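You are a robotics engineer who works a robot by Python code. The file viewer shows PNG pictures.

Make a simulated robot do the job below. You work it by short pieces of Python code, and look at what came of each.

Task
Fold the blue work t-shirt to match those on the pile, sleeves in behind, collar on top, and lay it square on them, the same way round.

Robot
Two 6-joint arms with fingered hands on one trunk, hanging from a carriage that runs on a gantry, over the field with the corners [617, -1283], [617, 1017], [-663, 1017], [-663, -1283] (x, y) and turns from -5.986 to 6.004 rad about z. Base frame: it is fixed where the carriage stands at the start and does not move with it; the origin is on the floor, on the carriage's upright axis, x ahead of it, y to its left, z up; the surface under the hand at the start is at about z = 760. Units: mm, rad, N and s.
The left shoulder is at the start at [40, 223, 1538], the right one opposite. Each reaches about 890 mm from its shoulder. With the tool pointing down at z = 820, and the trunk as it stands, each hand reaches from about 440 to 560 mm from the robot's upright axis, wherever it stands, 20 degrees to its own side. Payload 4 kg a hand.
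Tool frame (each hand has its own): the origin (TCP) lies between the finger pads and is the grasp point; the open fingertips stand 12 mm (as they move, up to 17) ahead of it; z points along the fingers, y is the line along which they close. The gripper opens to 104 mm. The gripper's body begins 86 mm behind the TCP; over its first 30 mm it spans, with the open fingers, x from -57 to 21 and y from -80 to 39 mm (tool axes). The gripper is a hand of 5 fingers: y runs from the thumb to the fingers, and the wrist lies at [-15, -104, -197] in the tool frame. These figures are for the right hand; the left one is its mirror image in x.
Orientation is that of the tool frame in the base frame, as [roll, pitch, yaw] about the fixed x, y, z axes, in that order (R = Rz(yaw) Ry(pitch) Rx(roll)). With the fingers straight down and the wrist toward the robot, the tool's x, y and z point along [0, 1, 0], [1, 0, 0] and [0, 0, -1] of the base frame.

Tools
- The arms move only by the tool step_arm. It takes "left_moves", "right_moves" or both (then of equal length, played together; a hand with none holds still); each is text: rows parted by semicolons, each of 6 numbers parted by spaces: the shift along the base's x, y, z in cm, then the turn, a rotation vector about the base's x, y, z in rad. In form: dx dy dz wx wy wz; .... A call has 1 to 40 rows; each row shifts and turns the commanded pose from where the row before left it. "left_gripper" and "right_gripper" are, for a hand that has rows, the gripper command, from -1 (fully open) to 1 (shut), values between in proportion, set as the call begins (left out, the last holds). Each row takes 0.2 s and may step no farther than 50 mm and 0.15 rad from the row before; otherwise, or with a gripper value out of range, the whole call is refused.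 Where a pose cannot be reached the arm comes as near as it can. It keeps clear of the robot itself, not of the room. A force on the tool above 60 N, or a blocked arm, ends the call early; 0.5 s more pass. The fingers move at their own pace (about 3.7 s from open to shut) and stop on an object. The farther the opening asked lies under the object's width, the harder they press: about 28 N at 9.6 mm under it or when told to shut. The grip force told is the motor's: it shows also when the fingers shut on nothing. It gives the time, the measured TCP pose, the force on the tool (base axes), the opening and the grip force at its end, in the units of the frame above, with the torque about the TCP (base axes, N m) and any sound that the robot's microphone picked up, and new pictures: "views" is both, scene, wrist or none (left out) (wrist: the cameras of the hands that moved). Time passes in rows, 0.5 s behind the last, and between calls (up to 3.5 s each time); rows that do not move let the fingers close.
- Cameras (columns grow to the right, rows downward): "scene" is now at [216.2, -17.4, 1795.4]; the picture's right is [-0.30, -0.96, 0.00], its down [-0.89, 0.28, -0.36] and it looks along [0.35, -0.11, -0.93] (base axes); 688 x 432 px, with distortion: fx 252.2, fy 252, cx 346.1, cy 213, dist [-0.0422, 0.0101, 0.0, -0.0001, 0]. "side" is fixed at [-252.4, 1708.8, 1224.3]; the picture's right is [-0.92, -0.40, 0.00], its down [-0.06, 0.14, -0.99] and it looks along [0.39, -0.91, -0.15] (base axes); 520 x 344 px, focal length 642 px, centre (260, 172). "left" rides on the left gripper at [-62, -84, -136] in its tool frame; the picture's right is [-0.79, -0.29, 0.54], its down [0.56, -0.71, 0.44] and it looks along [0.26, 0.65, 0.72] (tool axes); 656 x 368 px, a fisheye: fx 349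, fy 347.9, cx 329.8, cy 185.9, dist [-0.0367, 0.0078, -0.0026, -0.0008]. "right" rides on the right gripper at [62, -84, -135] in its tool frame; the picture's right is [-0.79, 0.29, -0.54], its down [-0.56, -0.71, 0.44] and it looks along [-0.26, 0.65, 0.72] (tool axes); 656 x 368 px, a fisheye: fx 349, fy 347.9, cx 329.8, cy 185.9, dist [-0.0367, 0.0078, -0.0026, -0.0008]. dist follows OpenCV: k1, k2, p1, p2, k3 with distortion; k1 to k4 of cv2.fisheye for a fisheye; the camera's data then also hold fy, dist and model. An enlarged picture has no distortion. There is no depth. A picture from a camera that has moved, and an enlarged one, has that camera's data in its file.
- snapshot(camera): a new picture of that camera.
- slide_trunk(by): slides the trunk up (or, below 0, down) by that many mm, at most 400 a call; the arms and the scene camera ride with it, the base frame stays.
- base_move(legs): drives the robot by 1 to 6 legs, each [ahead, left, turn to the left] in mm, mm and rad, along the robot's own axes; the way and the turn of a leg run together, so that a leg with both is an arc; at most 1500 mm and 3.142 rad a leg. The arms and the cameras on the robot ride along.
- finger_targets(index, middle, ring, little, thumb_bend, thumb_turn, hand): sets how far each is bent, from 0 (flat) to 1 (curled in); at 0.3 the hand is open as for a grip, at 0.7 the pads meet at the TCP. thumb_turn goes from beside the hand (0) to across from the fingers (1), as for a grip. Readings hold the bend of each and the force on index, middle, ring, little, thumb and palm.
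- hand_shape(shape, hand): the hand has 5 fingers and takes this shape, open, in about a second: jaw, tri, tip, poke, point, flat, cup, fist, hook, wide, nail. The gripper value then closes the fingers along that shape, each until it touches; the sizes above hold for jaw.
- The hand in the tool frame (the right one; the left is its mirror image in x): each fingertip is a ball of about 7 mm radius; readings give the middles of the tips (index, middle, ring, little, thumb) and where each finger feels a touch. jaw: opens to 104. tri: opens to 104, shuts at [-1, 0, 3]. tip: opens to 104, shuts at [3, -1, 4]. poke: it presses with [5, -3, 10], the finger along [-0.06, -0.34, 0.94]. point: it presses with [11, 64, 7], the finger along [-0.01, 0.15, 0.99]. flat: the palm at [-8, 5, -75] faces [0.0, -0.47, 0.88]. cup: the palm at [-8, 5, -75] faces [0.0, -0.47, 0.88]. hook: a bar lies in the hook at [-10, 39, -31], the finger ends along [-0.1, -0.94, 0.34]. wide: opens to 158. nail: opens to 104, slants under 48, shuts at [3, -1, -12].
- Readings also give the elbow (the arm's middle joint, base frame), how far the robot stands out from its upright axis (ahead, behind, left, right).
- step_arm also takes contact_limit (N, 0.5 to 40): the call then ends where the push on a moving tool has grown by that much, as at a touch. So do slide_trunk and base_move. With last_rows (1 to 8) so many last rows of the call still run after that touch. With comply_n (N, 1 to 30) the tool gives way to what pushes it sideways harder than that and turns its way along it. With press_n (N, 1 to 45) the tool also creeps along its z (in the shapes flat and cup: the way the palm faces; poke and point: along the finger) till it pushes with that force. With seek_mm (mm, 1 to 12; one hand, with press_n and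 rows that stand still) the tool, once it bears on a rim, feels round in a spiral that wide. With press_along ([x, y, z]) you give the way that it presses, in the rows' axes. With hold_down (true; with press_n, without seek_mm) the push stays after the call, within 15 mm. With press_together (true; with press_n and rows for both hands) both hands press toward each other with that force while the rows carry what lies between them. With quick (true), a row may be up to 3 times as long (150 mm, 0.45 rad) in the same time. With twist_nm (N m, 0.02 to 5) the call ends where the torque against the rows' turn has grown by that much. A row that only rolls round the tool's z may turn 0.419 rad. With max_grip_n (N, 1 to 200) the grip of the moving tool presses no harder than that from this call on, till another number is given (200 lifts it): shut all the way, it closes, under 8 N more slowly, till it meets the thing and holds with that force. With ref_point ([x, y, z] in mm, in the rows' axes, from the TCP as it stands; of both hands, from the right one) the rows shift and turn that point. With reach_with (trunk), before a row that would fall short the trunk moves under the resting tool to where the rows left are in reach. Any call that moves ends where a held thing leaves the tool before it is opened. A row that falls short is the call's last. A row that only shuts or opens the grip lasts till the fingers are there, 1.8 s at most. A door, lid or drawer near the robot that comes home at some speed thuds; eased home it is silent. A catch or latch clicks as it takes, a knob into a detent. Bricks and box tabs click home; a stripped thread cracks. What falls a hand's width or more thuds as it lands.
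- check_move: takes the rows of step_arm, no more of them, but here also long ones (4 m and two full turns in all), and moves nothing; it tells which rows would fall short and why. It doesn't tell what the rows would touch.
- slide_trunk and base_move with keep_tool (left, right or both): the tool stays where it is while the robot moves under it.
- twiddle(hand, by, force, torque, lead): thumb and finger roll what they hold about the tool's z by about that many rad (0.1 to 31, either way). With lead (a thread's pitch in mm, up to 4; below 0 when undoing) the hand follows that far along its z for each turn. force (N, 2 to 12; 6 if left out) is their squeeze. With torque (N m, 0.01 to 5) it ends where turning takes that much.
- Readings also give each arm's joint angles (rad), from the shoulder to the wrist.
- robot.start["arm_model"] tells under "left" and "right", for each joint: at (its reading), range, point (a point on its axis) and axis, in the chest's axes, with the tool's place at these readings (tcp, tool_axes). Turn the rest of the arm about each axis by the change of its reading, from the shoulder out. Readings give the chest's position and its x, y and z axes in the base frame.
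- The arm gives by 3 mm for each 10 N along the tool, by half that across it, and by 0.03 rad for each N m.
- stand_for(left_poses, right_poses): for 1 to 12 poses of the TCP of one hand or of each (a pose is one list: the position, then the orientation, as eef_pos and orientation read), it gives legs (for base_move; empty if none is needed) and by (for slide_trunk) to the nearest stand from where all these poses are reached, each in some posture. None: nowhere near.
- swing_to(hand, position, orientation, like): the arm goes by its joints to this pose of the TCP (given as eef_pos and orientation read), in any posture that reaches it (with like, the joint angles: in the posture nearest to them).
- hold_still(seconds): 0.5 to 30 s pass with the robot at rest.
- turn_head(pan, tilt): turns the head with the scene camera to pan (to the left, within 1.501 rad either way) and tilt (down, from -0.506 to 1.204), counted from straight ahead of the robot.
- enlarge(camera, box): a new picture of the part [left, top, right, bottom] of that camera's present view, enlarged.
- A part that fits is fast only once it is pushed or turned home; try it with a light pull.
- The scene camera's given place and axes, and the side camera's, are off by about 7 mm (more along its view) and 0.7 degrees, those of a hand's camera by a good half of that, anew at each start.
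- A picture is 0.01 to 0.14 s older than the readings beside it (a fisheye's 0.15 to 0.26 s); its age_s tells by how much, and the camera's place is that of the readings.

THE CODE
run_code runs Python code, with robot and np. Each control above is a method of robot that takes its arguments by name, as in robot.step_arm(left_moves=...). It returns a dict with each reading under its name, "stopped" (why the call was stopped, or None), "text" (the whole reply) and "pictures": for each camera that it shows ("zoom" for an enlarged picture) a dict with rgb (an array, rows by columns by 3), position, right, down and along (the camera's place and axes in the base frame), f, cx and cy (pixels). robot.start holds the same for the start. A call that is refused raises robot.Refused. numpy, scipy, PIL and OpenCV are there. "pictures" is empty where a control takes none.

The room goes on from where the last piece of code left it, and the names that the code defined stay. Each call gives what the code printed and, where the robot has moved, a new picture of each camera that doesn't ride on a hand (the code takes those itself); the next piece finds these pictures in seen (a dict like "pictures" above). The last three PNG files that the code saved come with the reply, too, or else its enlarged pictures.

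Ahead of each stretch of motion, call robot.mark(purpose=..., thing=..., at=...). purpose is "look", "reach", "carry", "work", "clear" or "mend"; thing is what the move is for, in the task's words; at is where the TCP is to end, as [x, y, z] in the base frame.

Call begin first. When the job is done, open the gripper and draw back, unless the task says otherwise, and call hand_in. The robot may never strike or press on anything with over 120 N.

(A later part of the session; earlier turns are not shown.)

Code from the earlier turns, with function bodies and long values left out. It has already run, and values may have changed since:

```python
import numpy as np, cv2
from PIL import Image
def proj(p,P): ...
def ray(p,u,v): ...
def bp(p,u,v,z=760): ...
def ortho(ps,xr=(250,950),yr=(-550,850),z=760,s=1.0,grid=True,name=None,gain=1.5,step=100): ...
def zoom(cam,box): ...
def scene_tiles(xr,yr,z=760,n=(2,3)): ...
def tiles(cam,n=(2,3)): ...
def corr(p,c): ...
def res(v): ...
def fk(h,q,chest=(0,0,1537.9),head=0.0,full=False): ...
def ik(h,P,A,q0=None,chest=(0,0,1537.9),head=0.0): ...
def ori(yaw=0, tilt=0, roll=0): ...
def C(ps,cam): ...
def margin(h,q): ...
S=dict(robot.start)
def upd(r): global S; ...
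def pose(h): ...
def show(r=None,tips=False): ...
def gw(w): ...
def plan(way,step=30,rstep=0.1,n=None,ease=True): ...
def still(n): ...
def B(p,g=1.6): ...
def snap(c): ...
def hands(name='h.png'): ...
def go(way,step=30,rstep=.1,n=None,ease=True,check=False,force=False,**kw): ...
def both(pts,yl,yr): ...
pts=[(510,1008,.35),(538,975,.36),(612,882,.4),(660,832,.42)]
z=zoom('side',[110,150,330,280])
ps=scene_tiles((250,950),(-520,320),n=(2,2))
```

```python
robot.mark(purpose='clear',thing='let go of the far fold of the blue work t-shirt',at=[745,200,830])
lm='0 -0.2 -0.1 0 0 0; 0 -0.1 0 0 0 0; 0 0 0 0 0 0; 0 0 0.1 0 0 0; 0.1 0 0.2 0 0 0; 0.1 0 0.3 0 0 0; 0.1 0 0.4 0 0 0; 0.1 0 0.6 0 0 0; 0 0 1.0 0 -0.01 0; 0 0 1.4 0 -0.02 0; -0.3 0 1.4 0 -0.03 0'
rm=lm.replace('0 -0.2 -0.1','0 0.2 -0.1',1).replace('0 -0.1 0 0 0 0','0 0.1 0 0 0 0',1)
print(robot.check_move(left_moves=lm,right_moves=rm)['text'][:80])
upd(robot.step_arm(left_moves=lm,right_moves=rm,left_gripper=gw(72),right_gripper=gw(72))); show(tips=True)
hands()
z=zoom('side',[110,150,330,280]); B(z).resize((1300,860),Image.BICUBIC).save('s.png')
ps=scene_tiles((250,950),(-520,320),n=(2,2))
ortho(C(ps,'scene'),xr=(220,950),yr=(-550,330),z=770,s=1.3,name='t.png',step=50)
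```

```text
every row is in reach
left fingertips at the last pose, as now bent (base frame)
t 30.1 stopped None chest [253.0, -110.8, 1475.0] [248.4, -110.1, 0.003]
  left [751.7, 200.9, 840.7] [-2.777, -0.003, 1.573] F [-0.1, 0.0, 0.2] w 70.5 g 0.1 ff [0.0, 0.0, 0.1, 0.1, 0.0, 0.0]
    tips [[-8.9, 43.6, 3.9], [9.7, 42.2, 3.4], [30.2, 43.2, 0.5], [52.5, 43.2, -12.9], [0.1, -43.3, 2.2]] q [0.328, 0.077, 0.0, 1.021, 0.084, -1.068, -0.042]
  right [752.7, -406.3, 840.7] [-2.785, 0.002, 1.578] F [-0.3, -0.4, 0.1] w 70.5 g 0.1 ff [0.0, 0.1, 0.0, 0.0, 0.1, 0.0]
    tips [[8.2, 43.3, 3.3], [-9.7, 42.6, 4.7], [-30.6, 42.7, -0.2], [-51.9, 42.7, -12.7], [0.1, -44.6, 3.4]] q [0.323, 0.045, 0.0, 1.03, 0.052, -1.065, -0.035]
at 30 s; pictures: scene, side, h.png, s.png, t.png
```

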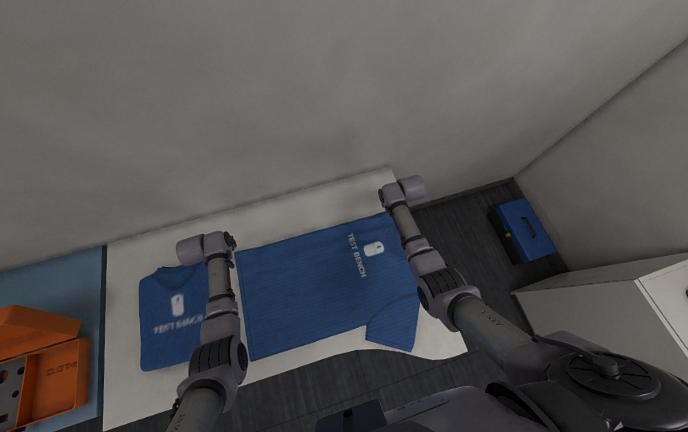

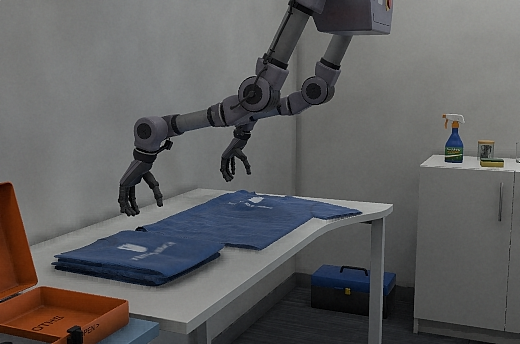

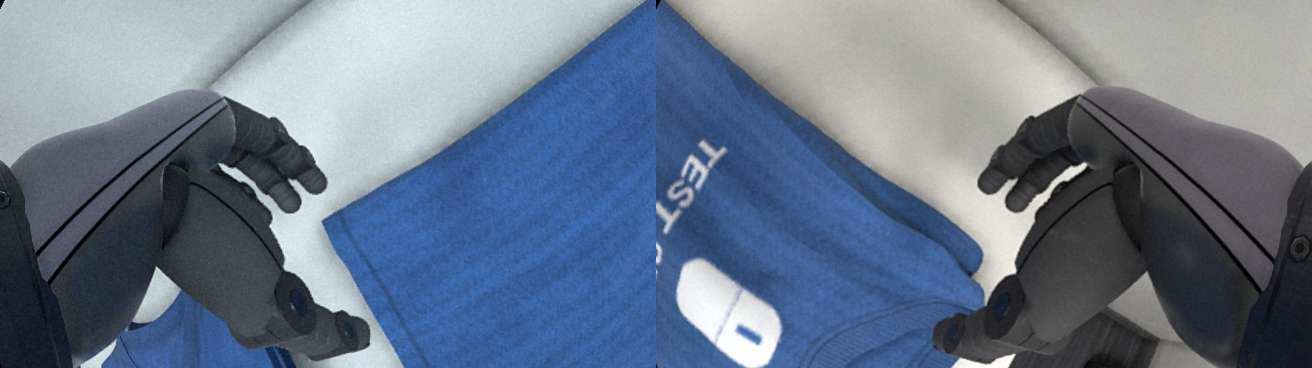

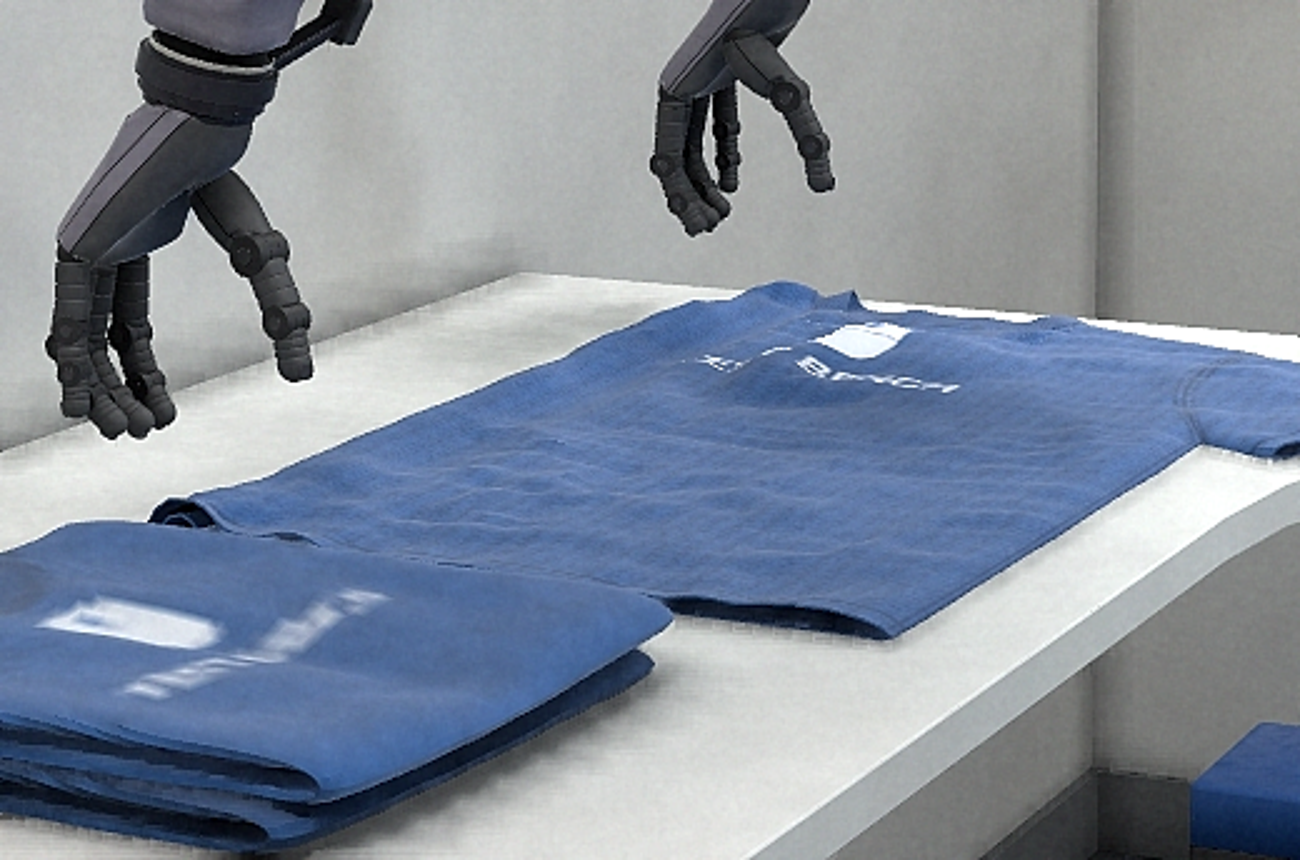

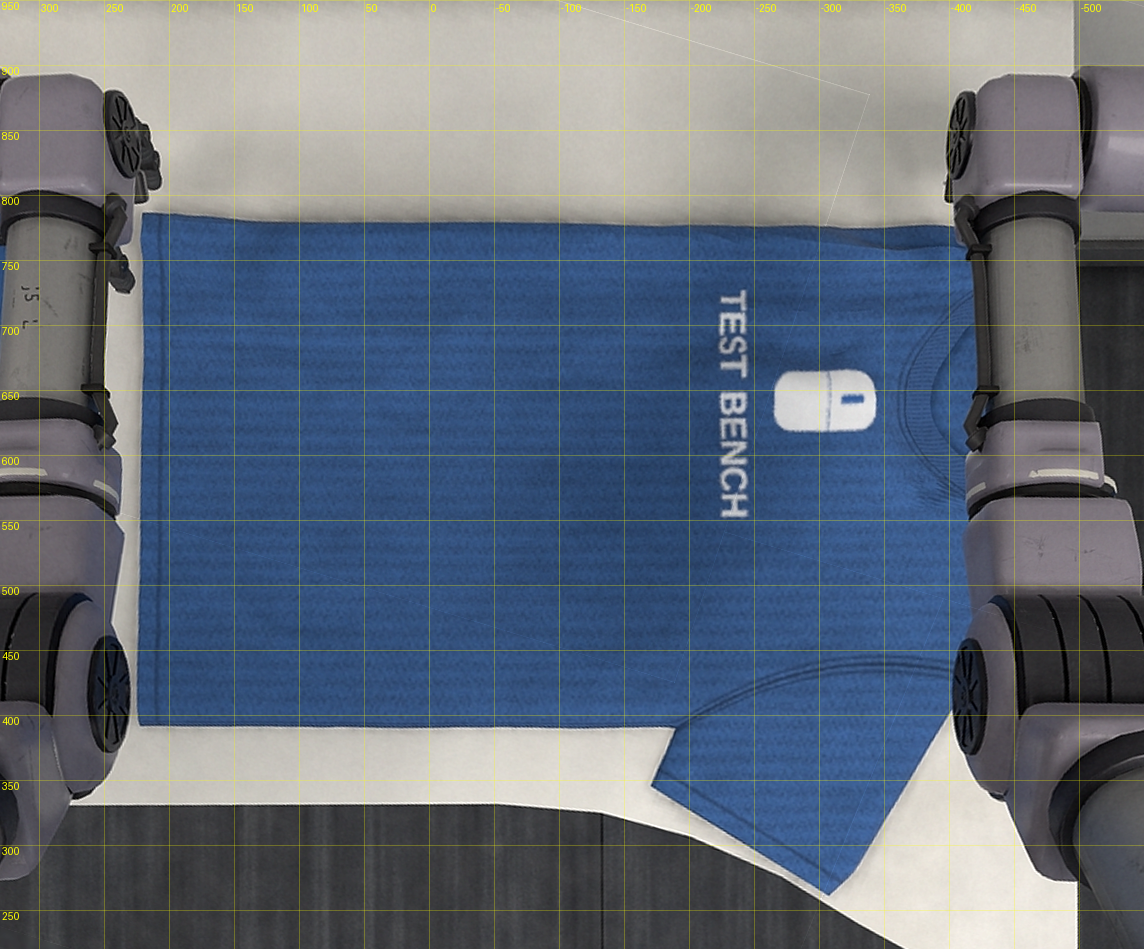

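```python
def trace(h,pts,y,chest=None,head=0):
    q=np.array(S[h+'_joint angles']); chest=S['chest position'] if chest is None else chest
    for x,z,t in pts:
        q,e=ik(h,np.array([x,y,z]),ori(0,t),q0=q,chest=np.array(chest),head=head); print(h,x,z,t,round(e),q.round(2))
pts=[(620,835,.15),(501,787,0),(537,773,0),(620,880,0),(770,1005,0),(745,975,-.05),(680,890,-.12),(630,835,-.2),(585,800,-.25),(560,790,-.3),(532,787,-.3)]
trace('left',pts,197); trace('right',pts,-405)
go(both(pts,197,-405),step=45,check=True)
```

```text
left 620 835 0.15 0 [-0.22  0.1   0.    1.6   0.1  -0.88  0.  ]
left 501 787 0 0 [-0.54  0.1   0.    1.58  0.1  -0.4   0.  ]
left 537 773 0 0 [-0.42  0.09  0.    1.48  0.11 -0.41 -0.02]
left 620 880 0 0 [-0.33  0.12  0.    1.79  0.09 -0.81  0.04]
left 770 1005 0 0 [ 0.11  0.12  0.    1.76  0.11 -1.23  0.02]
left 745 975 -0.05 0 [-0.01  0.12  0.    1.78  0.1  -1.08  0.03]
left 680 890 -0.12 0 [-0.22  0.11  0.    1.69  0.09 -0.7   0.02]
left 630 835 -0.2 0 [-0.34  0.1   0.    1.56  0.1  -0.38 -0.  ]
left 585 800 -0.25 0 [-0.41  0.09  0.    1.46  0.16 -0.15 -0.07]
left 560 790 -0.3 0 [-0.46  0.1   0.    1.45  0.34 -0.05 -0.25]
left 532 787 -0.3 0 [-0.52  0.1   0.    1.49  0.47 -0.02 -0.37]
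right 620 835 0.15 0 [-0.22  0.06  0.    1.6   0.06 -0.89  0.  ]
right 501 787 0 0 [-0.54  0.06  0.    1.58  0.06 -0.4   0.  ]
right 537 773 0 0 [-0.42  0.06  0.    1.48  0.07 -0.41 -0.01]
right 620 880 0 0 [-0.33  0.08  0.    1.79  0.06 -0.81  0.02]
right 770 1005 0 0 [ 0.11  0.08  0.    1.77  0.07 -1.23  0.02]
right 745 975 -0.05 0 [-0.01  0.08  0.    1.78  0.07 -1.08  0.02]
right 680 890 -0.12 0 [-0.22  0.07  0.    1.69  0.06 -0.71  0.01]
right 630 835 -0.2 0 [-0.34  0.06  0.    1.56  0.06 -0.38 -0.  ]
right 585 800 -0.25 0 [-0.41  0.06  0.    1.46  0.1  -0.15 -0.04]
right 560 790 -0.3 0 [-0.46  0.06  0.    1.44  0.26 -0.04 -0.2 ]
right 532 787 -0.3 0 [-0.52  0.07  0.    1.48  0.39 -0.02 -0.32]
every row is in reach
left fingertips at the last pose, as now bent (base frame): [[575.0, 188.0, 796.0], [575.0, 207.0, 796.0], [573.0, 227.0, 799.0], [570.0, 249.0, 812.0], [491.0, 197.0, 771.0]]
right fingertips at the last pose, as now bent (base frame): [[574.0, -396.0, 795.0], [574.0, -415.0, 795.0], [573.0, -435.0, 799.0], [569.0, -457.0, 812.0], [490.0, -405.0, 771.0]]
at 30 s; pictures: scene, side
```

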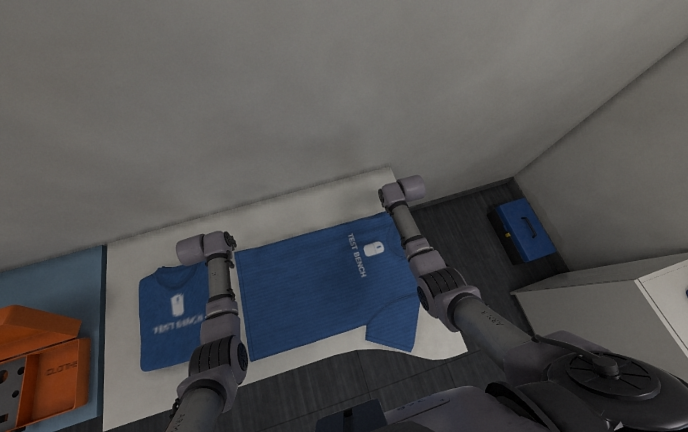

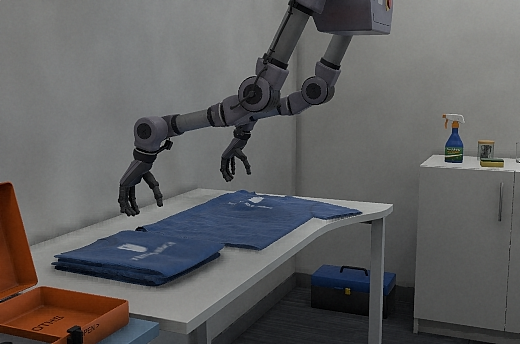

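```python
robot.mark(purpose='reach',thing='blue work t-shirt, near side at hem and shoulder',at=[499,196,787])
go(both([(620,838,.17),(515,815,.02),(499,787,0)],196,-407),step=35); show()
hands()
ps=scene_tiles((250,950),(-520,320),n=(2,2))
ortho(C(ps,'scene'),xr=(220,950),yr=(-550,330),z=770,s=1.3,name='t.png',step=50)
```

```text
t 32.6 stopped None chest [253.0, -110.7, 1475.0] [248.4, -110.1, 0.003]
  left [499.0, 196.1, 786.6] [-3.14, 0.0, 1.571] F [0.2, 0.2, -0.2] w 70.5 g 0.0 ff [0.0, 0.0, 0.0, 0.0, 0.1, 0.0]
  right [499.0, -406.3, 786.5] [-3.136, -0.005, 1.571] F [-0.2, 0.1, 0.2] w 70.5 g 0.0 ff [0.0, 0.0, 0.0, 0.0, 0.0, 0.0]
at 33 s; pictures: scene, side, h.png, t.png
```

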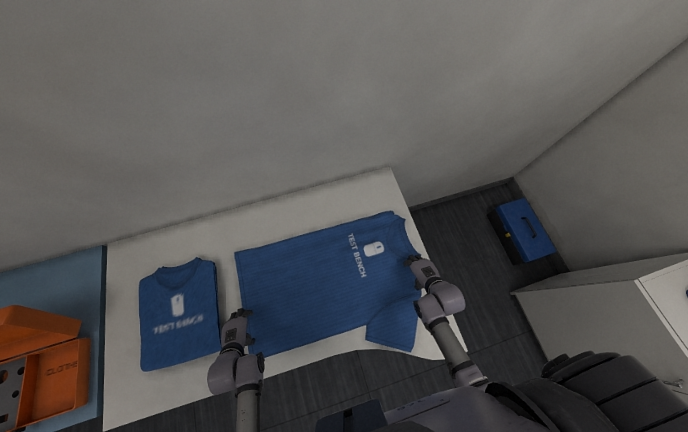

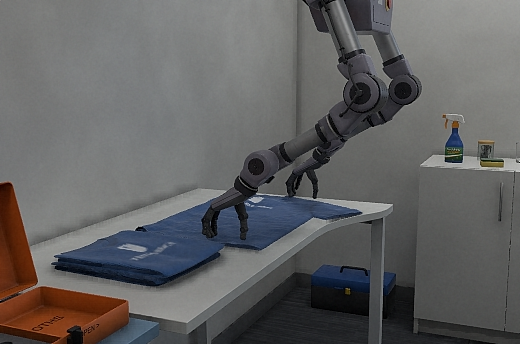

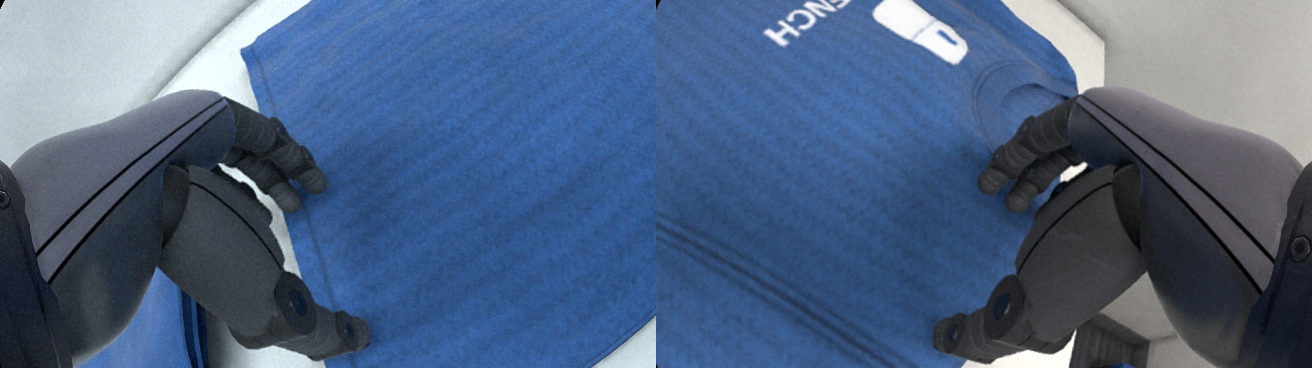

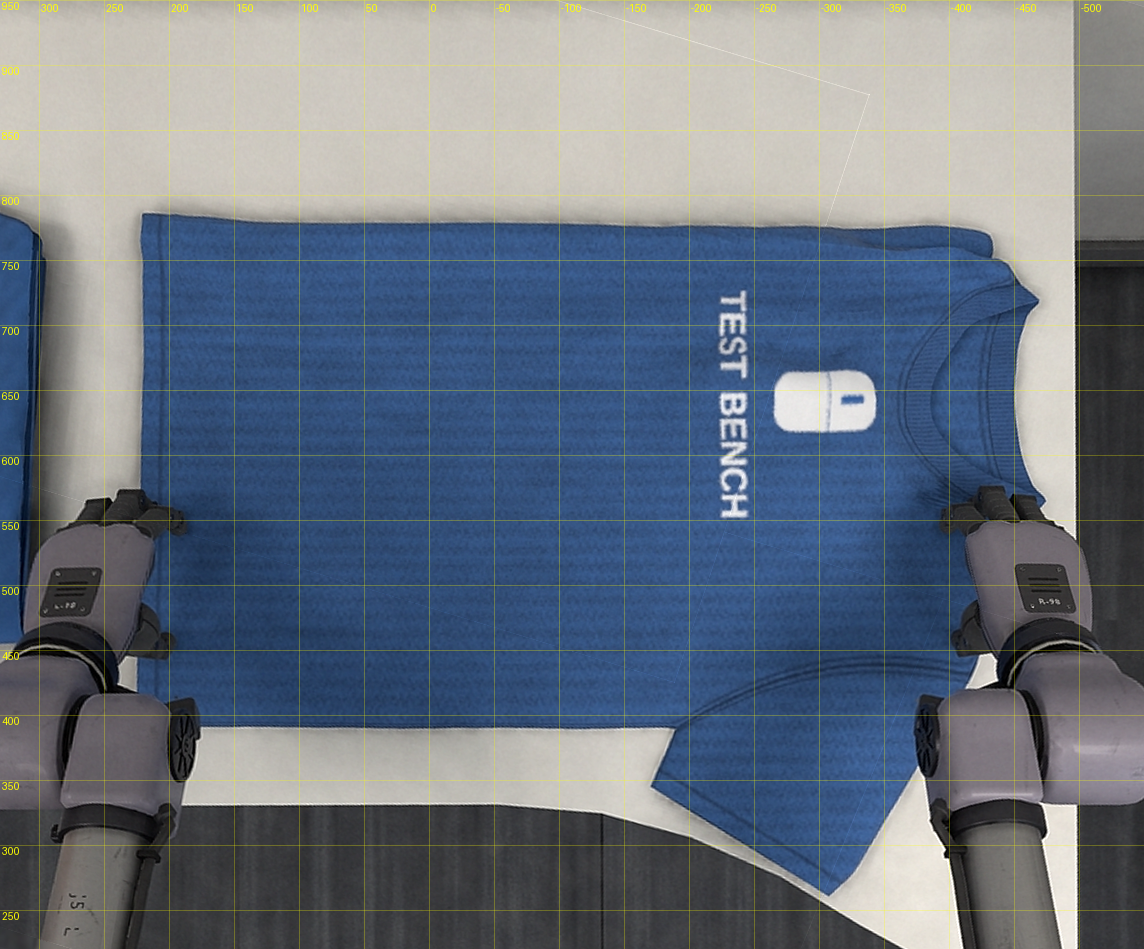

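```python
robot.mark(purpose='work',thing='pinch up the blue work t-shirt on the near fold line',at=[537,196,773])
d='0 0 -0.4 0 0 0; 0 0 -0.4 0 0 0; '+still(5)
upd(robot.step_arm(left_moves=d,right_moves=d,press_n=7)); show(tips=True)
d='; '.join(['0.31 0 0 0 0 0']*12)+'; '+still(2)
upd(robot.step_arm(left_moves=d,right_moves=d,press_n=7,left_gripper=1,right_gripper=1)); show(tips=True)
hands()
z=zoom('side',[150,150,370,280]); B(z).resize((1300,860),Image.BICUBIC).save('s.png')
ps=scene_tiles((250,950),(-520,320),n=(2,2))
ortho(C(ps,'scene'),xr=(220,950),yr=(-550,330),z=770,s=1.3,name='t.png',step=50)
```

```text
t 34.5 stopped None chest [252.9, -110.6, 1475.0] [248.3, -110.1, 0.003]
  left [500.2, 196.0, 773.1] [3.137, -0.002, 1.571] F [-1.0, 1.1, 6.8] w 72.0 g 0.0 ff [0.0, 0.0, 0.0, 0.0, 0.0, 0.0]
    tips [[-9.4, 43.2, 5.1], [9.7, 42.2, 3.4], [30.2, 43.2, 0.5], [52.5, 43.2, -12.9], [0.1, -43.3, 2.2]] q [-0.515, 0.091, 0.0, 1.517, 0.096, -0.351, -0.007]
  right [500.1, -406.7, 772.7] [3.138, -0.004, 1.571] F [-2.1, 1.1, 7.9] w 72.0 g 0.1 ff [0.0, 0.0, 0.0, 0.0, 0.0, 0.0]
    tips [[8.9, 43.1, 5.0], [-9.7, 41.2, 3.9], [-30.6, 42.7, -0.2], [-51.9, 42.7, -12.7], [0.1, -44.6, 3.4]] q [-0.511, 0.068, 0.0, 1.52, 0.087, -0.36, -0.019]
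t 37.8 stopped None chest [253.2, -110.8, 1475.0] [248.4, -110.1, 0.003]
  left [538.2, 195.1, 773.7] [-3.142, 0.002, 1.571] F [-0.8, -0.8, 5.2] w 0.0 g 28.1 ff [0.0, 0.1, 0.0, 0.0, 0.0, 0.1]
    tips [[-5.9, 3.4, 4.4], [9.3, 2.6, 3.9], [26.0, -0.7, 0.8], [42.9, 1.3, -12.9], [0.4, -12.6, 2.6]] q [-0.422, 0.089, 0.0, 1.478, 0.106, -0.41, -0.017]
  right [538.1, -406.9, 774.3] [-3.14, 0.002, 1.571] F [0.5, 1.8, 6.2] w 0.0 g 20.1 ff [0.0, 0.0, 0.1, 0.0, 0.0, 0.0]
    tips [[6.0, 3.7, 4.3], [-10.5, 2.8, 5.4], [-26.0, -1.2, -0.4], [-42.9, 0.9, -12.5], [0.1, -14.4, 5.0]] q [-0.422, 0.063, 0.0, 1.484, 0.072, -0.417, -0.014]
at 39 s; pictures: scene, side, h.png, s.png, t.png
```

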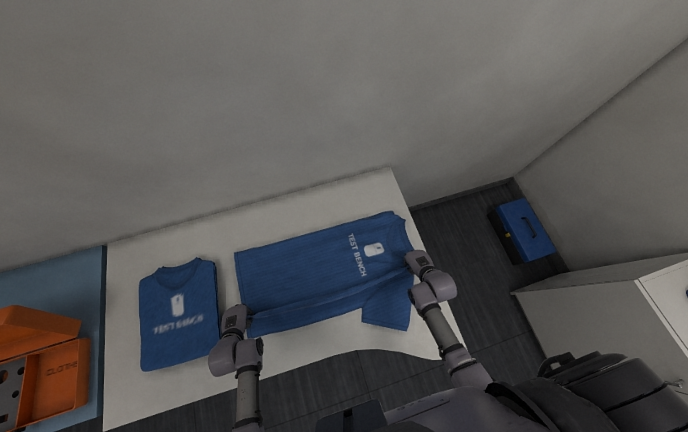

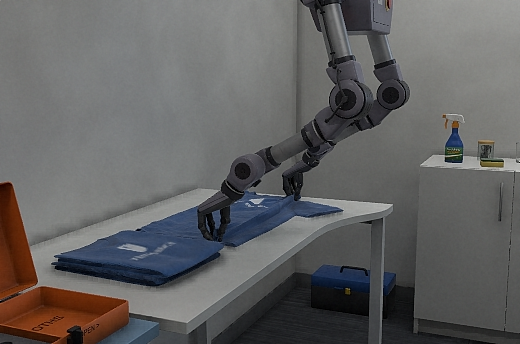

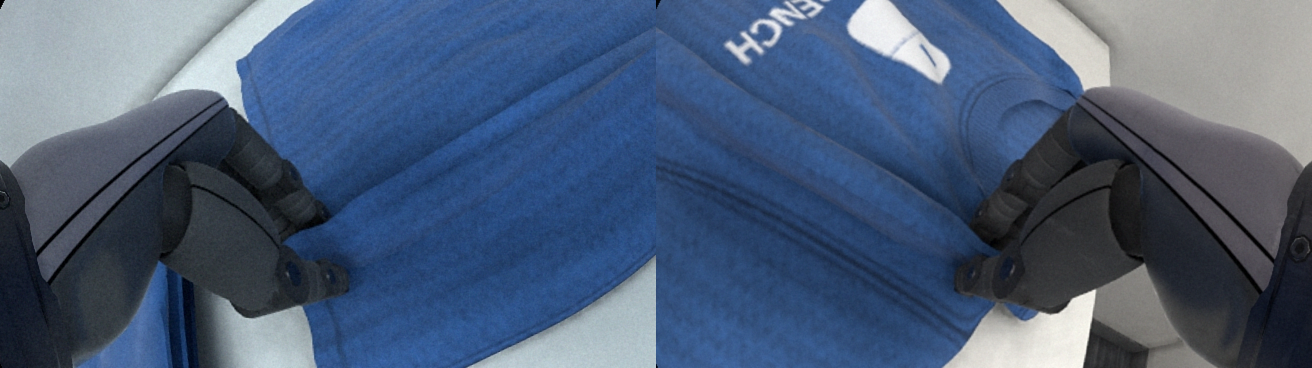

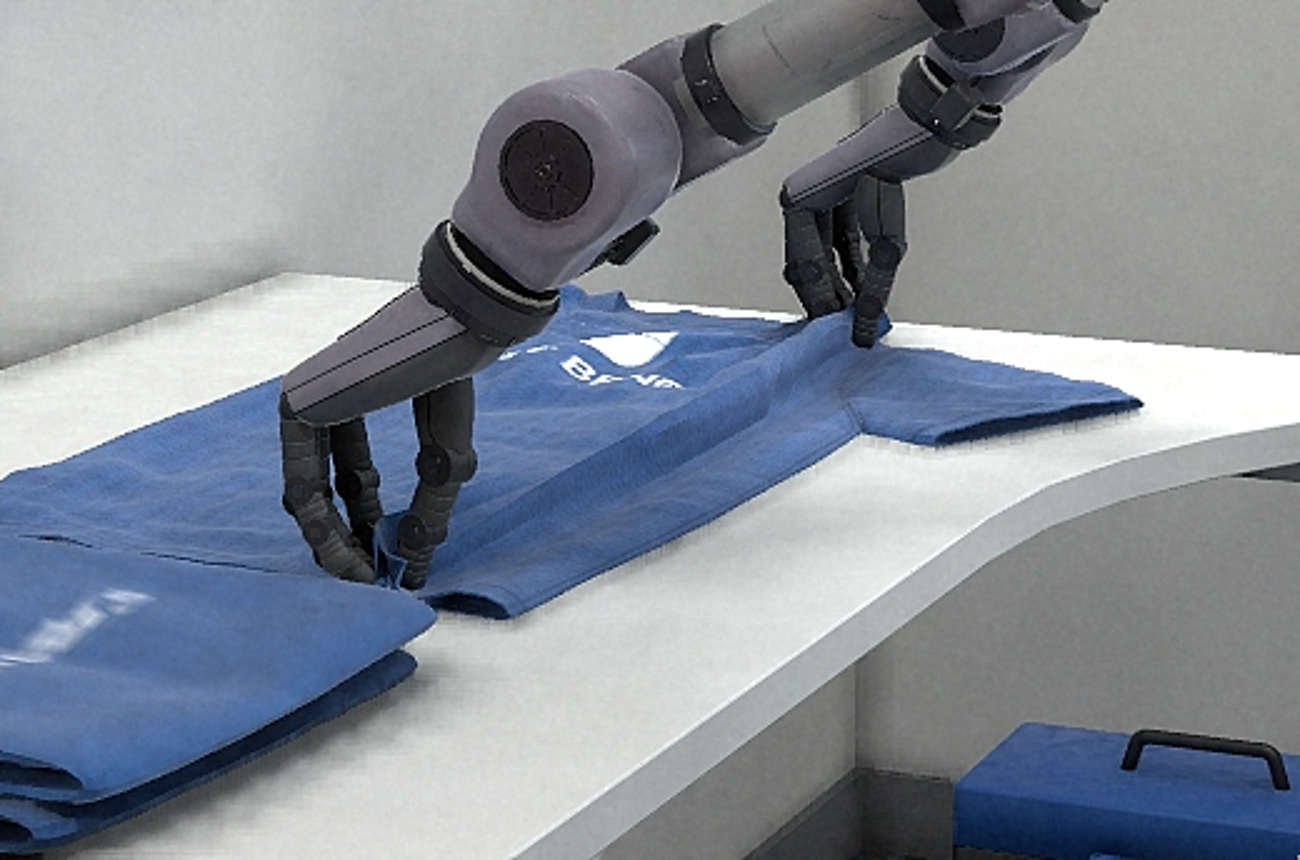

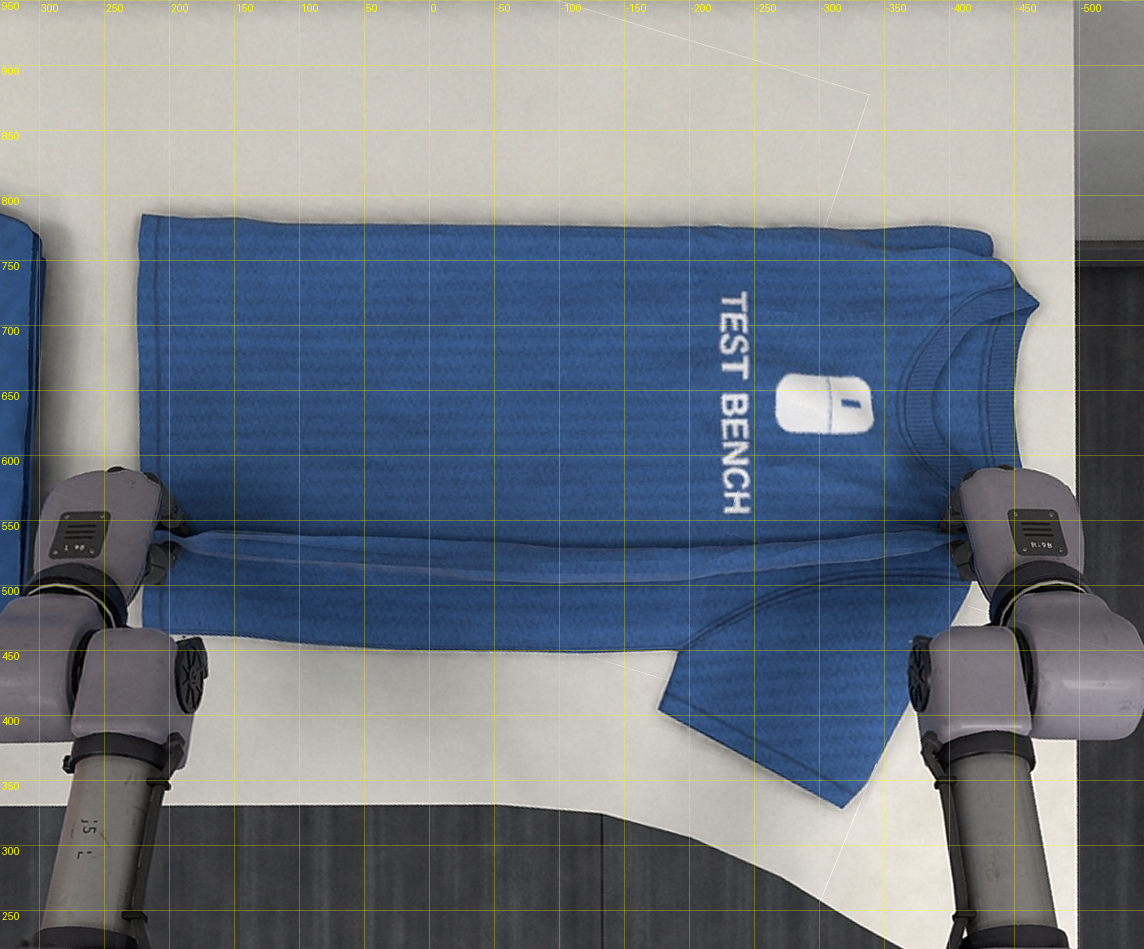

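```python
robot.mark(purpose='work',thing='fold the near side and sleeve of the blue work t-shirt in behind',at=[762,199,996])
go({'left':[((550,196,808),ori()),((632,198,886),ori(0,-.05)),((762,199,996),ori(0,-.1))],'right':[((550,-408,808),ori()),((632,-410,886),ori(0,-.05)),((762,-411,996),ori(0,-.1))]},step=22); show(tips=True)
hands()
z=zoom('side',[100,115,320,260]); B(z).resize((1300,860),Image.BICUBIC).save('s.png')
z=zoom('scene',[200,180,440,350]); B(z).resize((1300,818),Image.BICUBIC).save('t.png')
```

```text
t 42.5 stopped None chest [252.8, -110.8, 1475.0] [248.4, -110.1, 0.003]
  left [760.5, 199.0, 994.4] [3.044, 0.005, 1.567] F [-0.4, -1.0, -0.3] w 0.0 g 27.5 ff [0.1, 0.0, 0.1, 0.1, 0.1, 0.0]
    tips [[-6.1, 4.7, 4.0], [10.1, 1.8, 4.2], [26.0, -0.7, 0.8], [42.9, 1.3, -12.9], [1.1, -11.5, 3.4]] q [0.014, 0.136, 0.0, 1.799, 0.122, -1.068, 0.033]
  right [760.1, -410.4, 992.2] [3.044, -0.003, 1.566] F [-0.3, 1.5, -0.8] w 0.0 g 28.3 ff [0.1, 0.1, 0.0, 0.0, 0.0, 0.1]
    tips [[6.1, 4.2, 3.4], [-11.0, 5.1, 6.1], [-26.0, -1.2, -0.4], [-42.9, 0.9, -12.5], [-0.1, -11.8, 4.0]] q [0.017, 0.093, 0.0, 1.796, 0.079, -1.068, 0.028]
at 43 s; pictures: scene, side, h.png, s.png, t.png
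```

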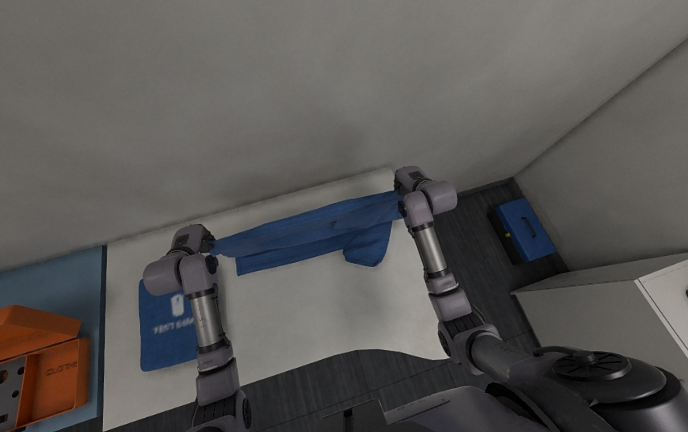

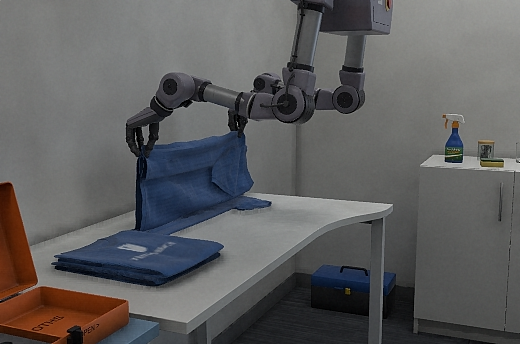

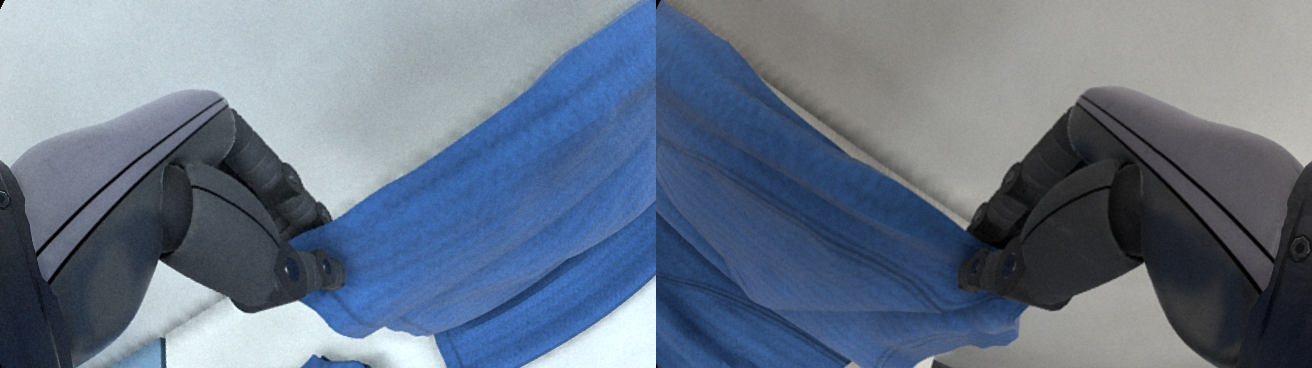

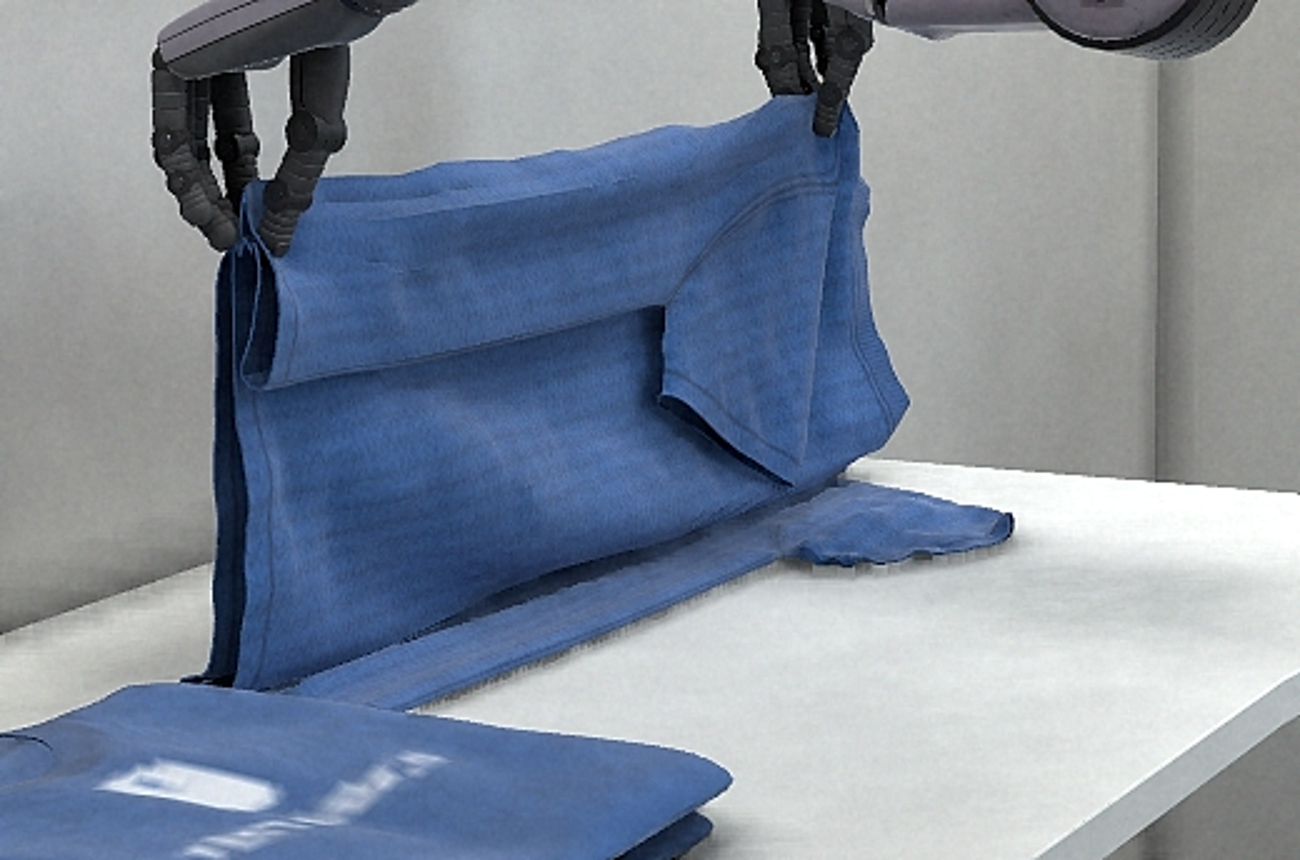

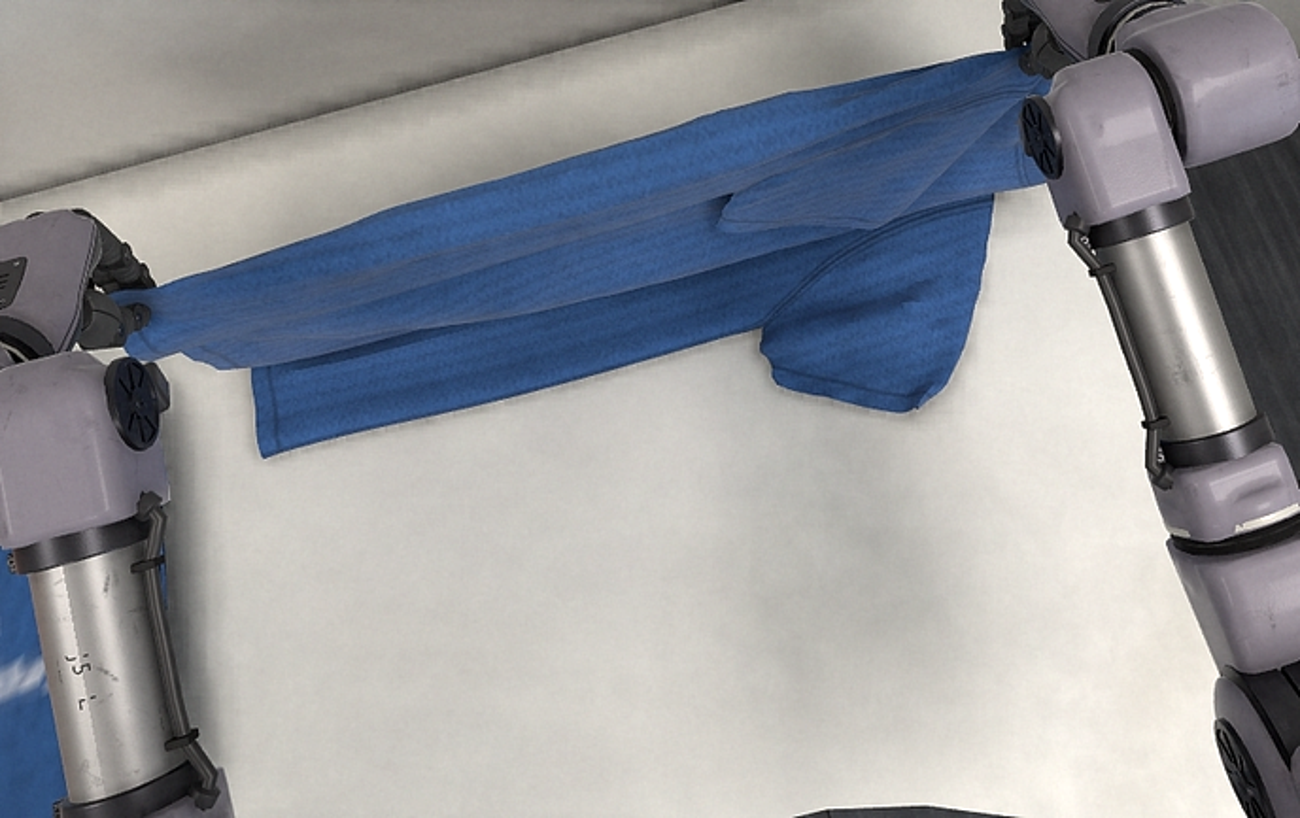

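```python
robot.mark(purpose='work',thing='fold the near side and sleeve of the blue work t-shirt in behind',at=[533,199,788])
pts=[(757,976,-.1),(722,950,-.12),(657,885,-.17),(606,836,-.22)]
go(both(pts,199,-411),step=18); show(tips=True)
hands()
z=zoom('side',[130,140,350,270]); B(z).resize((1300,860),Image.BICUBIC).save('s.png')
z=zoom('scene',[200,190,440,360]); B(z).resize((1300,818),Image.BICUBIC).save('t.png')
```

```text
t 46.7 stopped None chest [252.9, -110.8, 1475.0] [248.4, -110.1, 0.003]
  left [606.1, 199.2, 835.3] [2.925, -0.002, 1.571] F [0.1, -1.1, -0.5] w 0.0 g 28.0 ff [0.0, 0.0, 0.0, 0.0, 0.1, 0.1]
    tips [[-5.8, 4.3, 4.7], [10.4, 2.5, 3.8], [26.0, -0.7, 0.8], [42.9, 1.3, -12.9], [1.1, -11.5, 3.4]] q [-0.405, 0.106, 0.0, 1.592, 0.091, -0.323, 0.016]
  right [605.9, -411.2, 836.3] [2.918, 0.003, 1.57] F [-0.4, 1.5, -0.4] w 0.0 g 28.3 ff [0.1, 0.0, 0.0, 0.1, 0.1, 0.0]
    tips [[6.1, 4.2, 3.4], [-11.0, 5.1, 6.1], [-26.0, -1.2, -0.4], [-42.9, 0.9, -12.5], [-0.1, -11.0, 3.7]] q [-0.407, 0.079, 0.0, 1.597, 0.065, -0.321, 0.01]
at 47 s; pictures: scene, side, h.png, s.png, t.png
```

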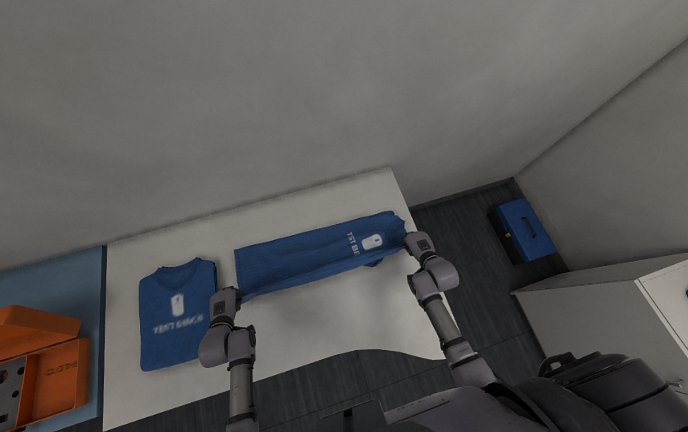

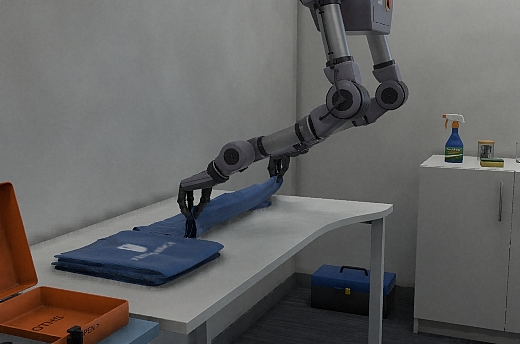

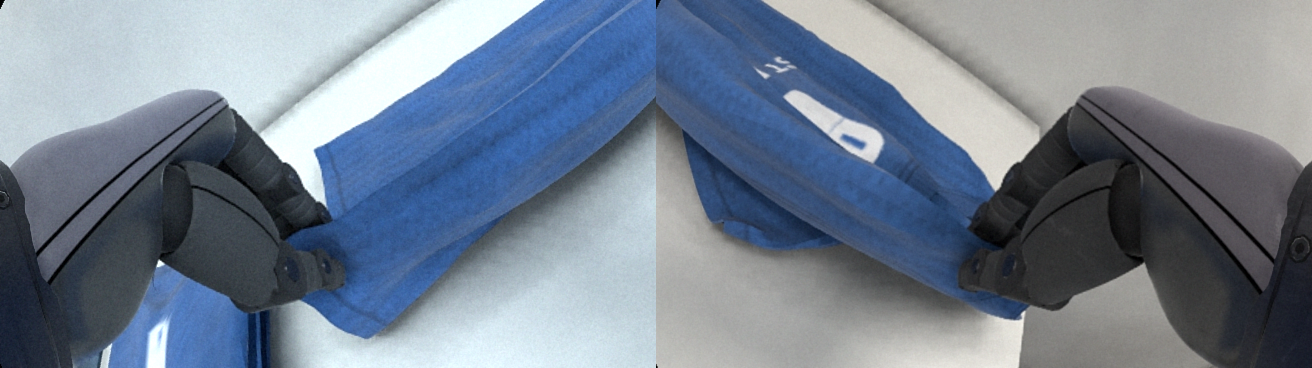

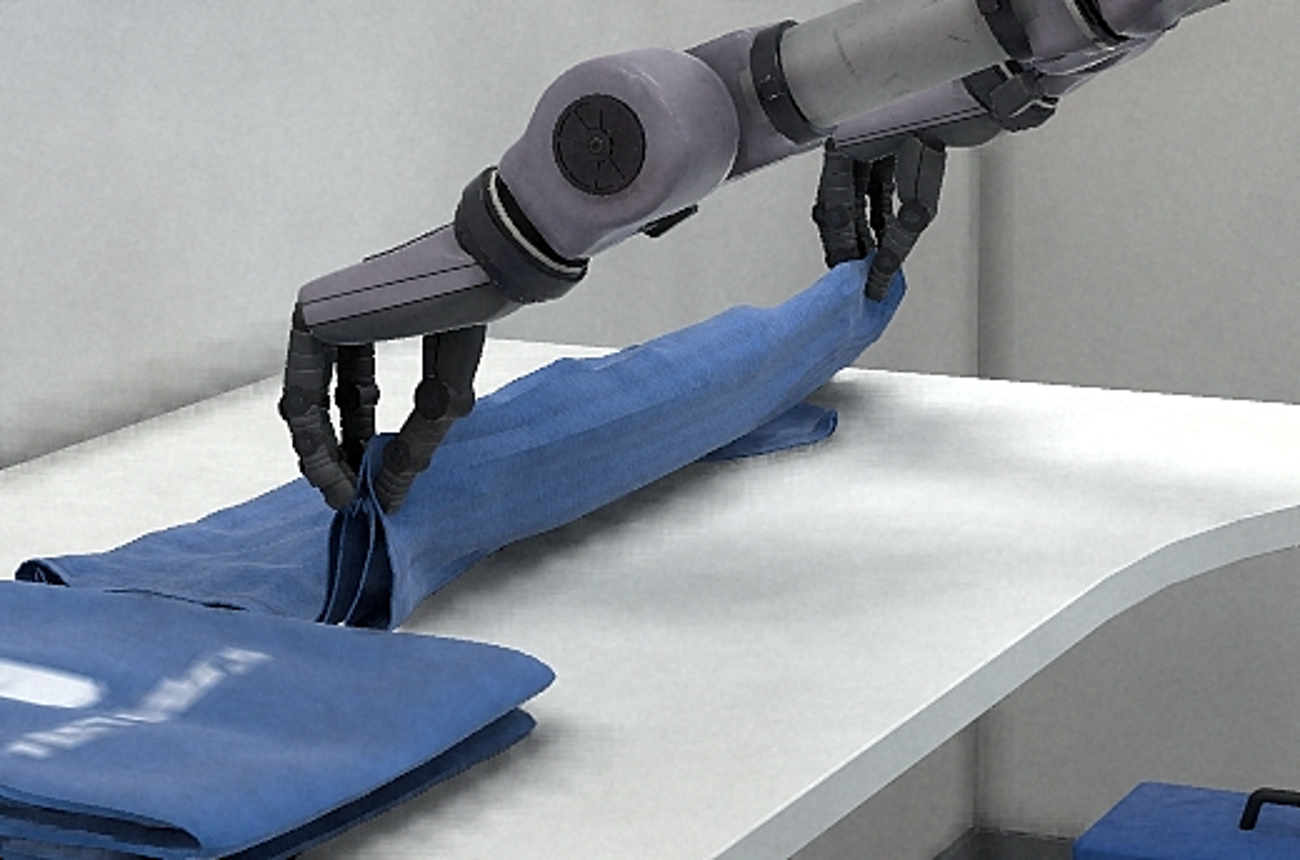

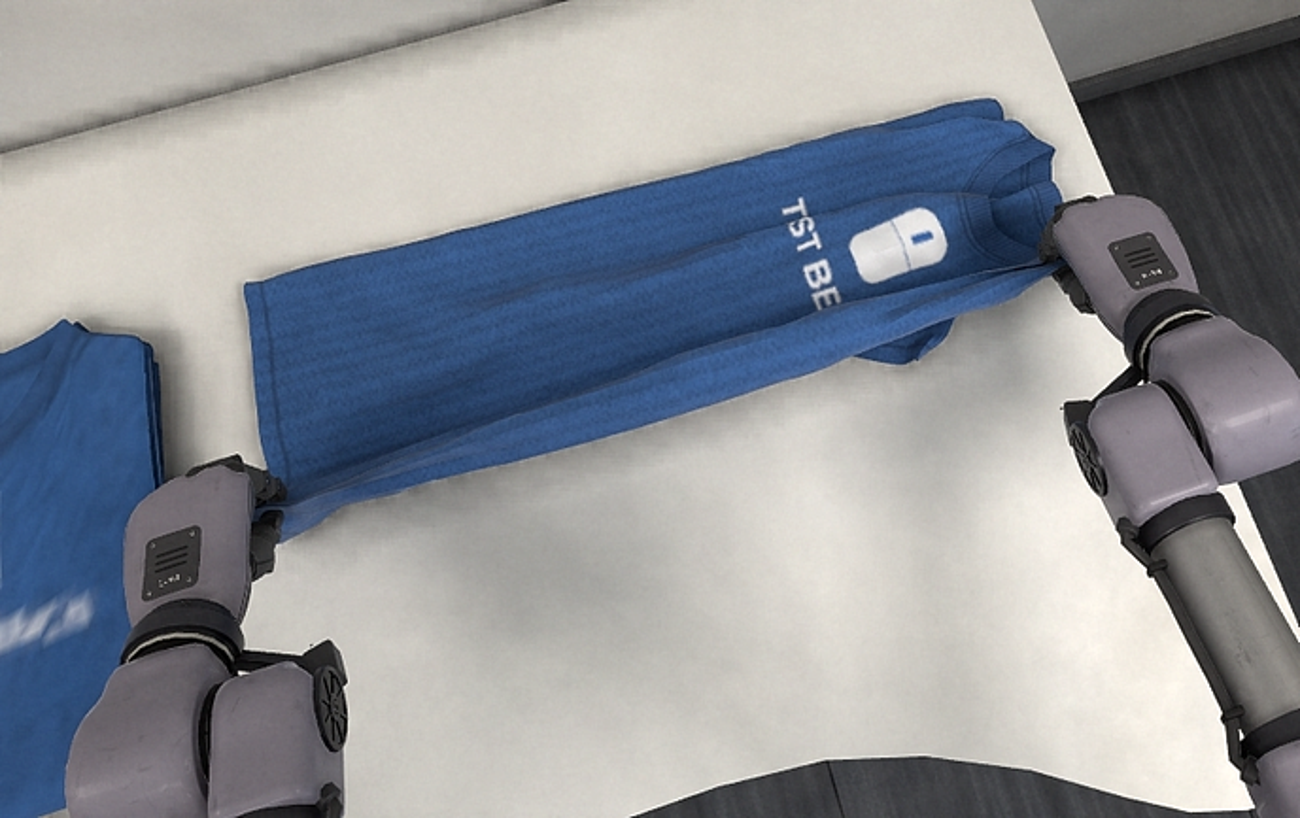

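```python
go(both([(570,805,-.25),(531,788,-.25)],199,-411),step=14); show(tips=True)
hands()
z=zoom('side',[130,150,350,280]); B(z).resize((1300,860),Image.BICUBIC).save('s.png')
ps=scene_tiles((350,900),(-520,320),n=(1,3))
ortho(C(ps,'scene'),xr=(400,900),yr=(-550,330),z=775,s=1.5,name='t.png',step=50)
```

```text
t 49.1 stopped None chest [252.9, -110.8, 1475.0] [248.4, -110.1, 0.003]
  left [530.5, 199.1, 788.2] [2.888, 0.0, 1.573] F [0.2, -1.4, -0.3] w 0.0 g 27.7 ff [0.0, 0.0, 0.0, 0.0, 0.0, 0.0]
    tips [[-5.8, 4.3, 4.7], [10.4, 2.5, 3.8], [26.0, -0.7, 0.8], [42.9, 1.3, -12.9], [1.1, -11.5, 3.4]] q [-0.517, 0.098, 0.0, 1.471, 0.227, -0.058, -0.126]
  right [530.8, -411.2, 788.6] [2.899, 0.0, 1.578] F [0.2, 1.5, -0.4] w 0.0 g 27.6 ff [0.0, 0.1, 0.0, 0.0, 0.0, 0.0]
    tips [[6.1, 4.2, 3.4], [-11.0, 5.1, 6.1], [-26.0, -1.2, -0.4], [-42.9, 0.9, -12.5], [-0.1, -11.0, 3.7]] q [-0.515, 0.079, 0.0, 1.487, 0.225, -0.084, -0.152]
at 49 s; pictures: scene, side, h.png, s.png, t.png
```

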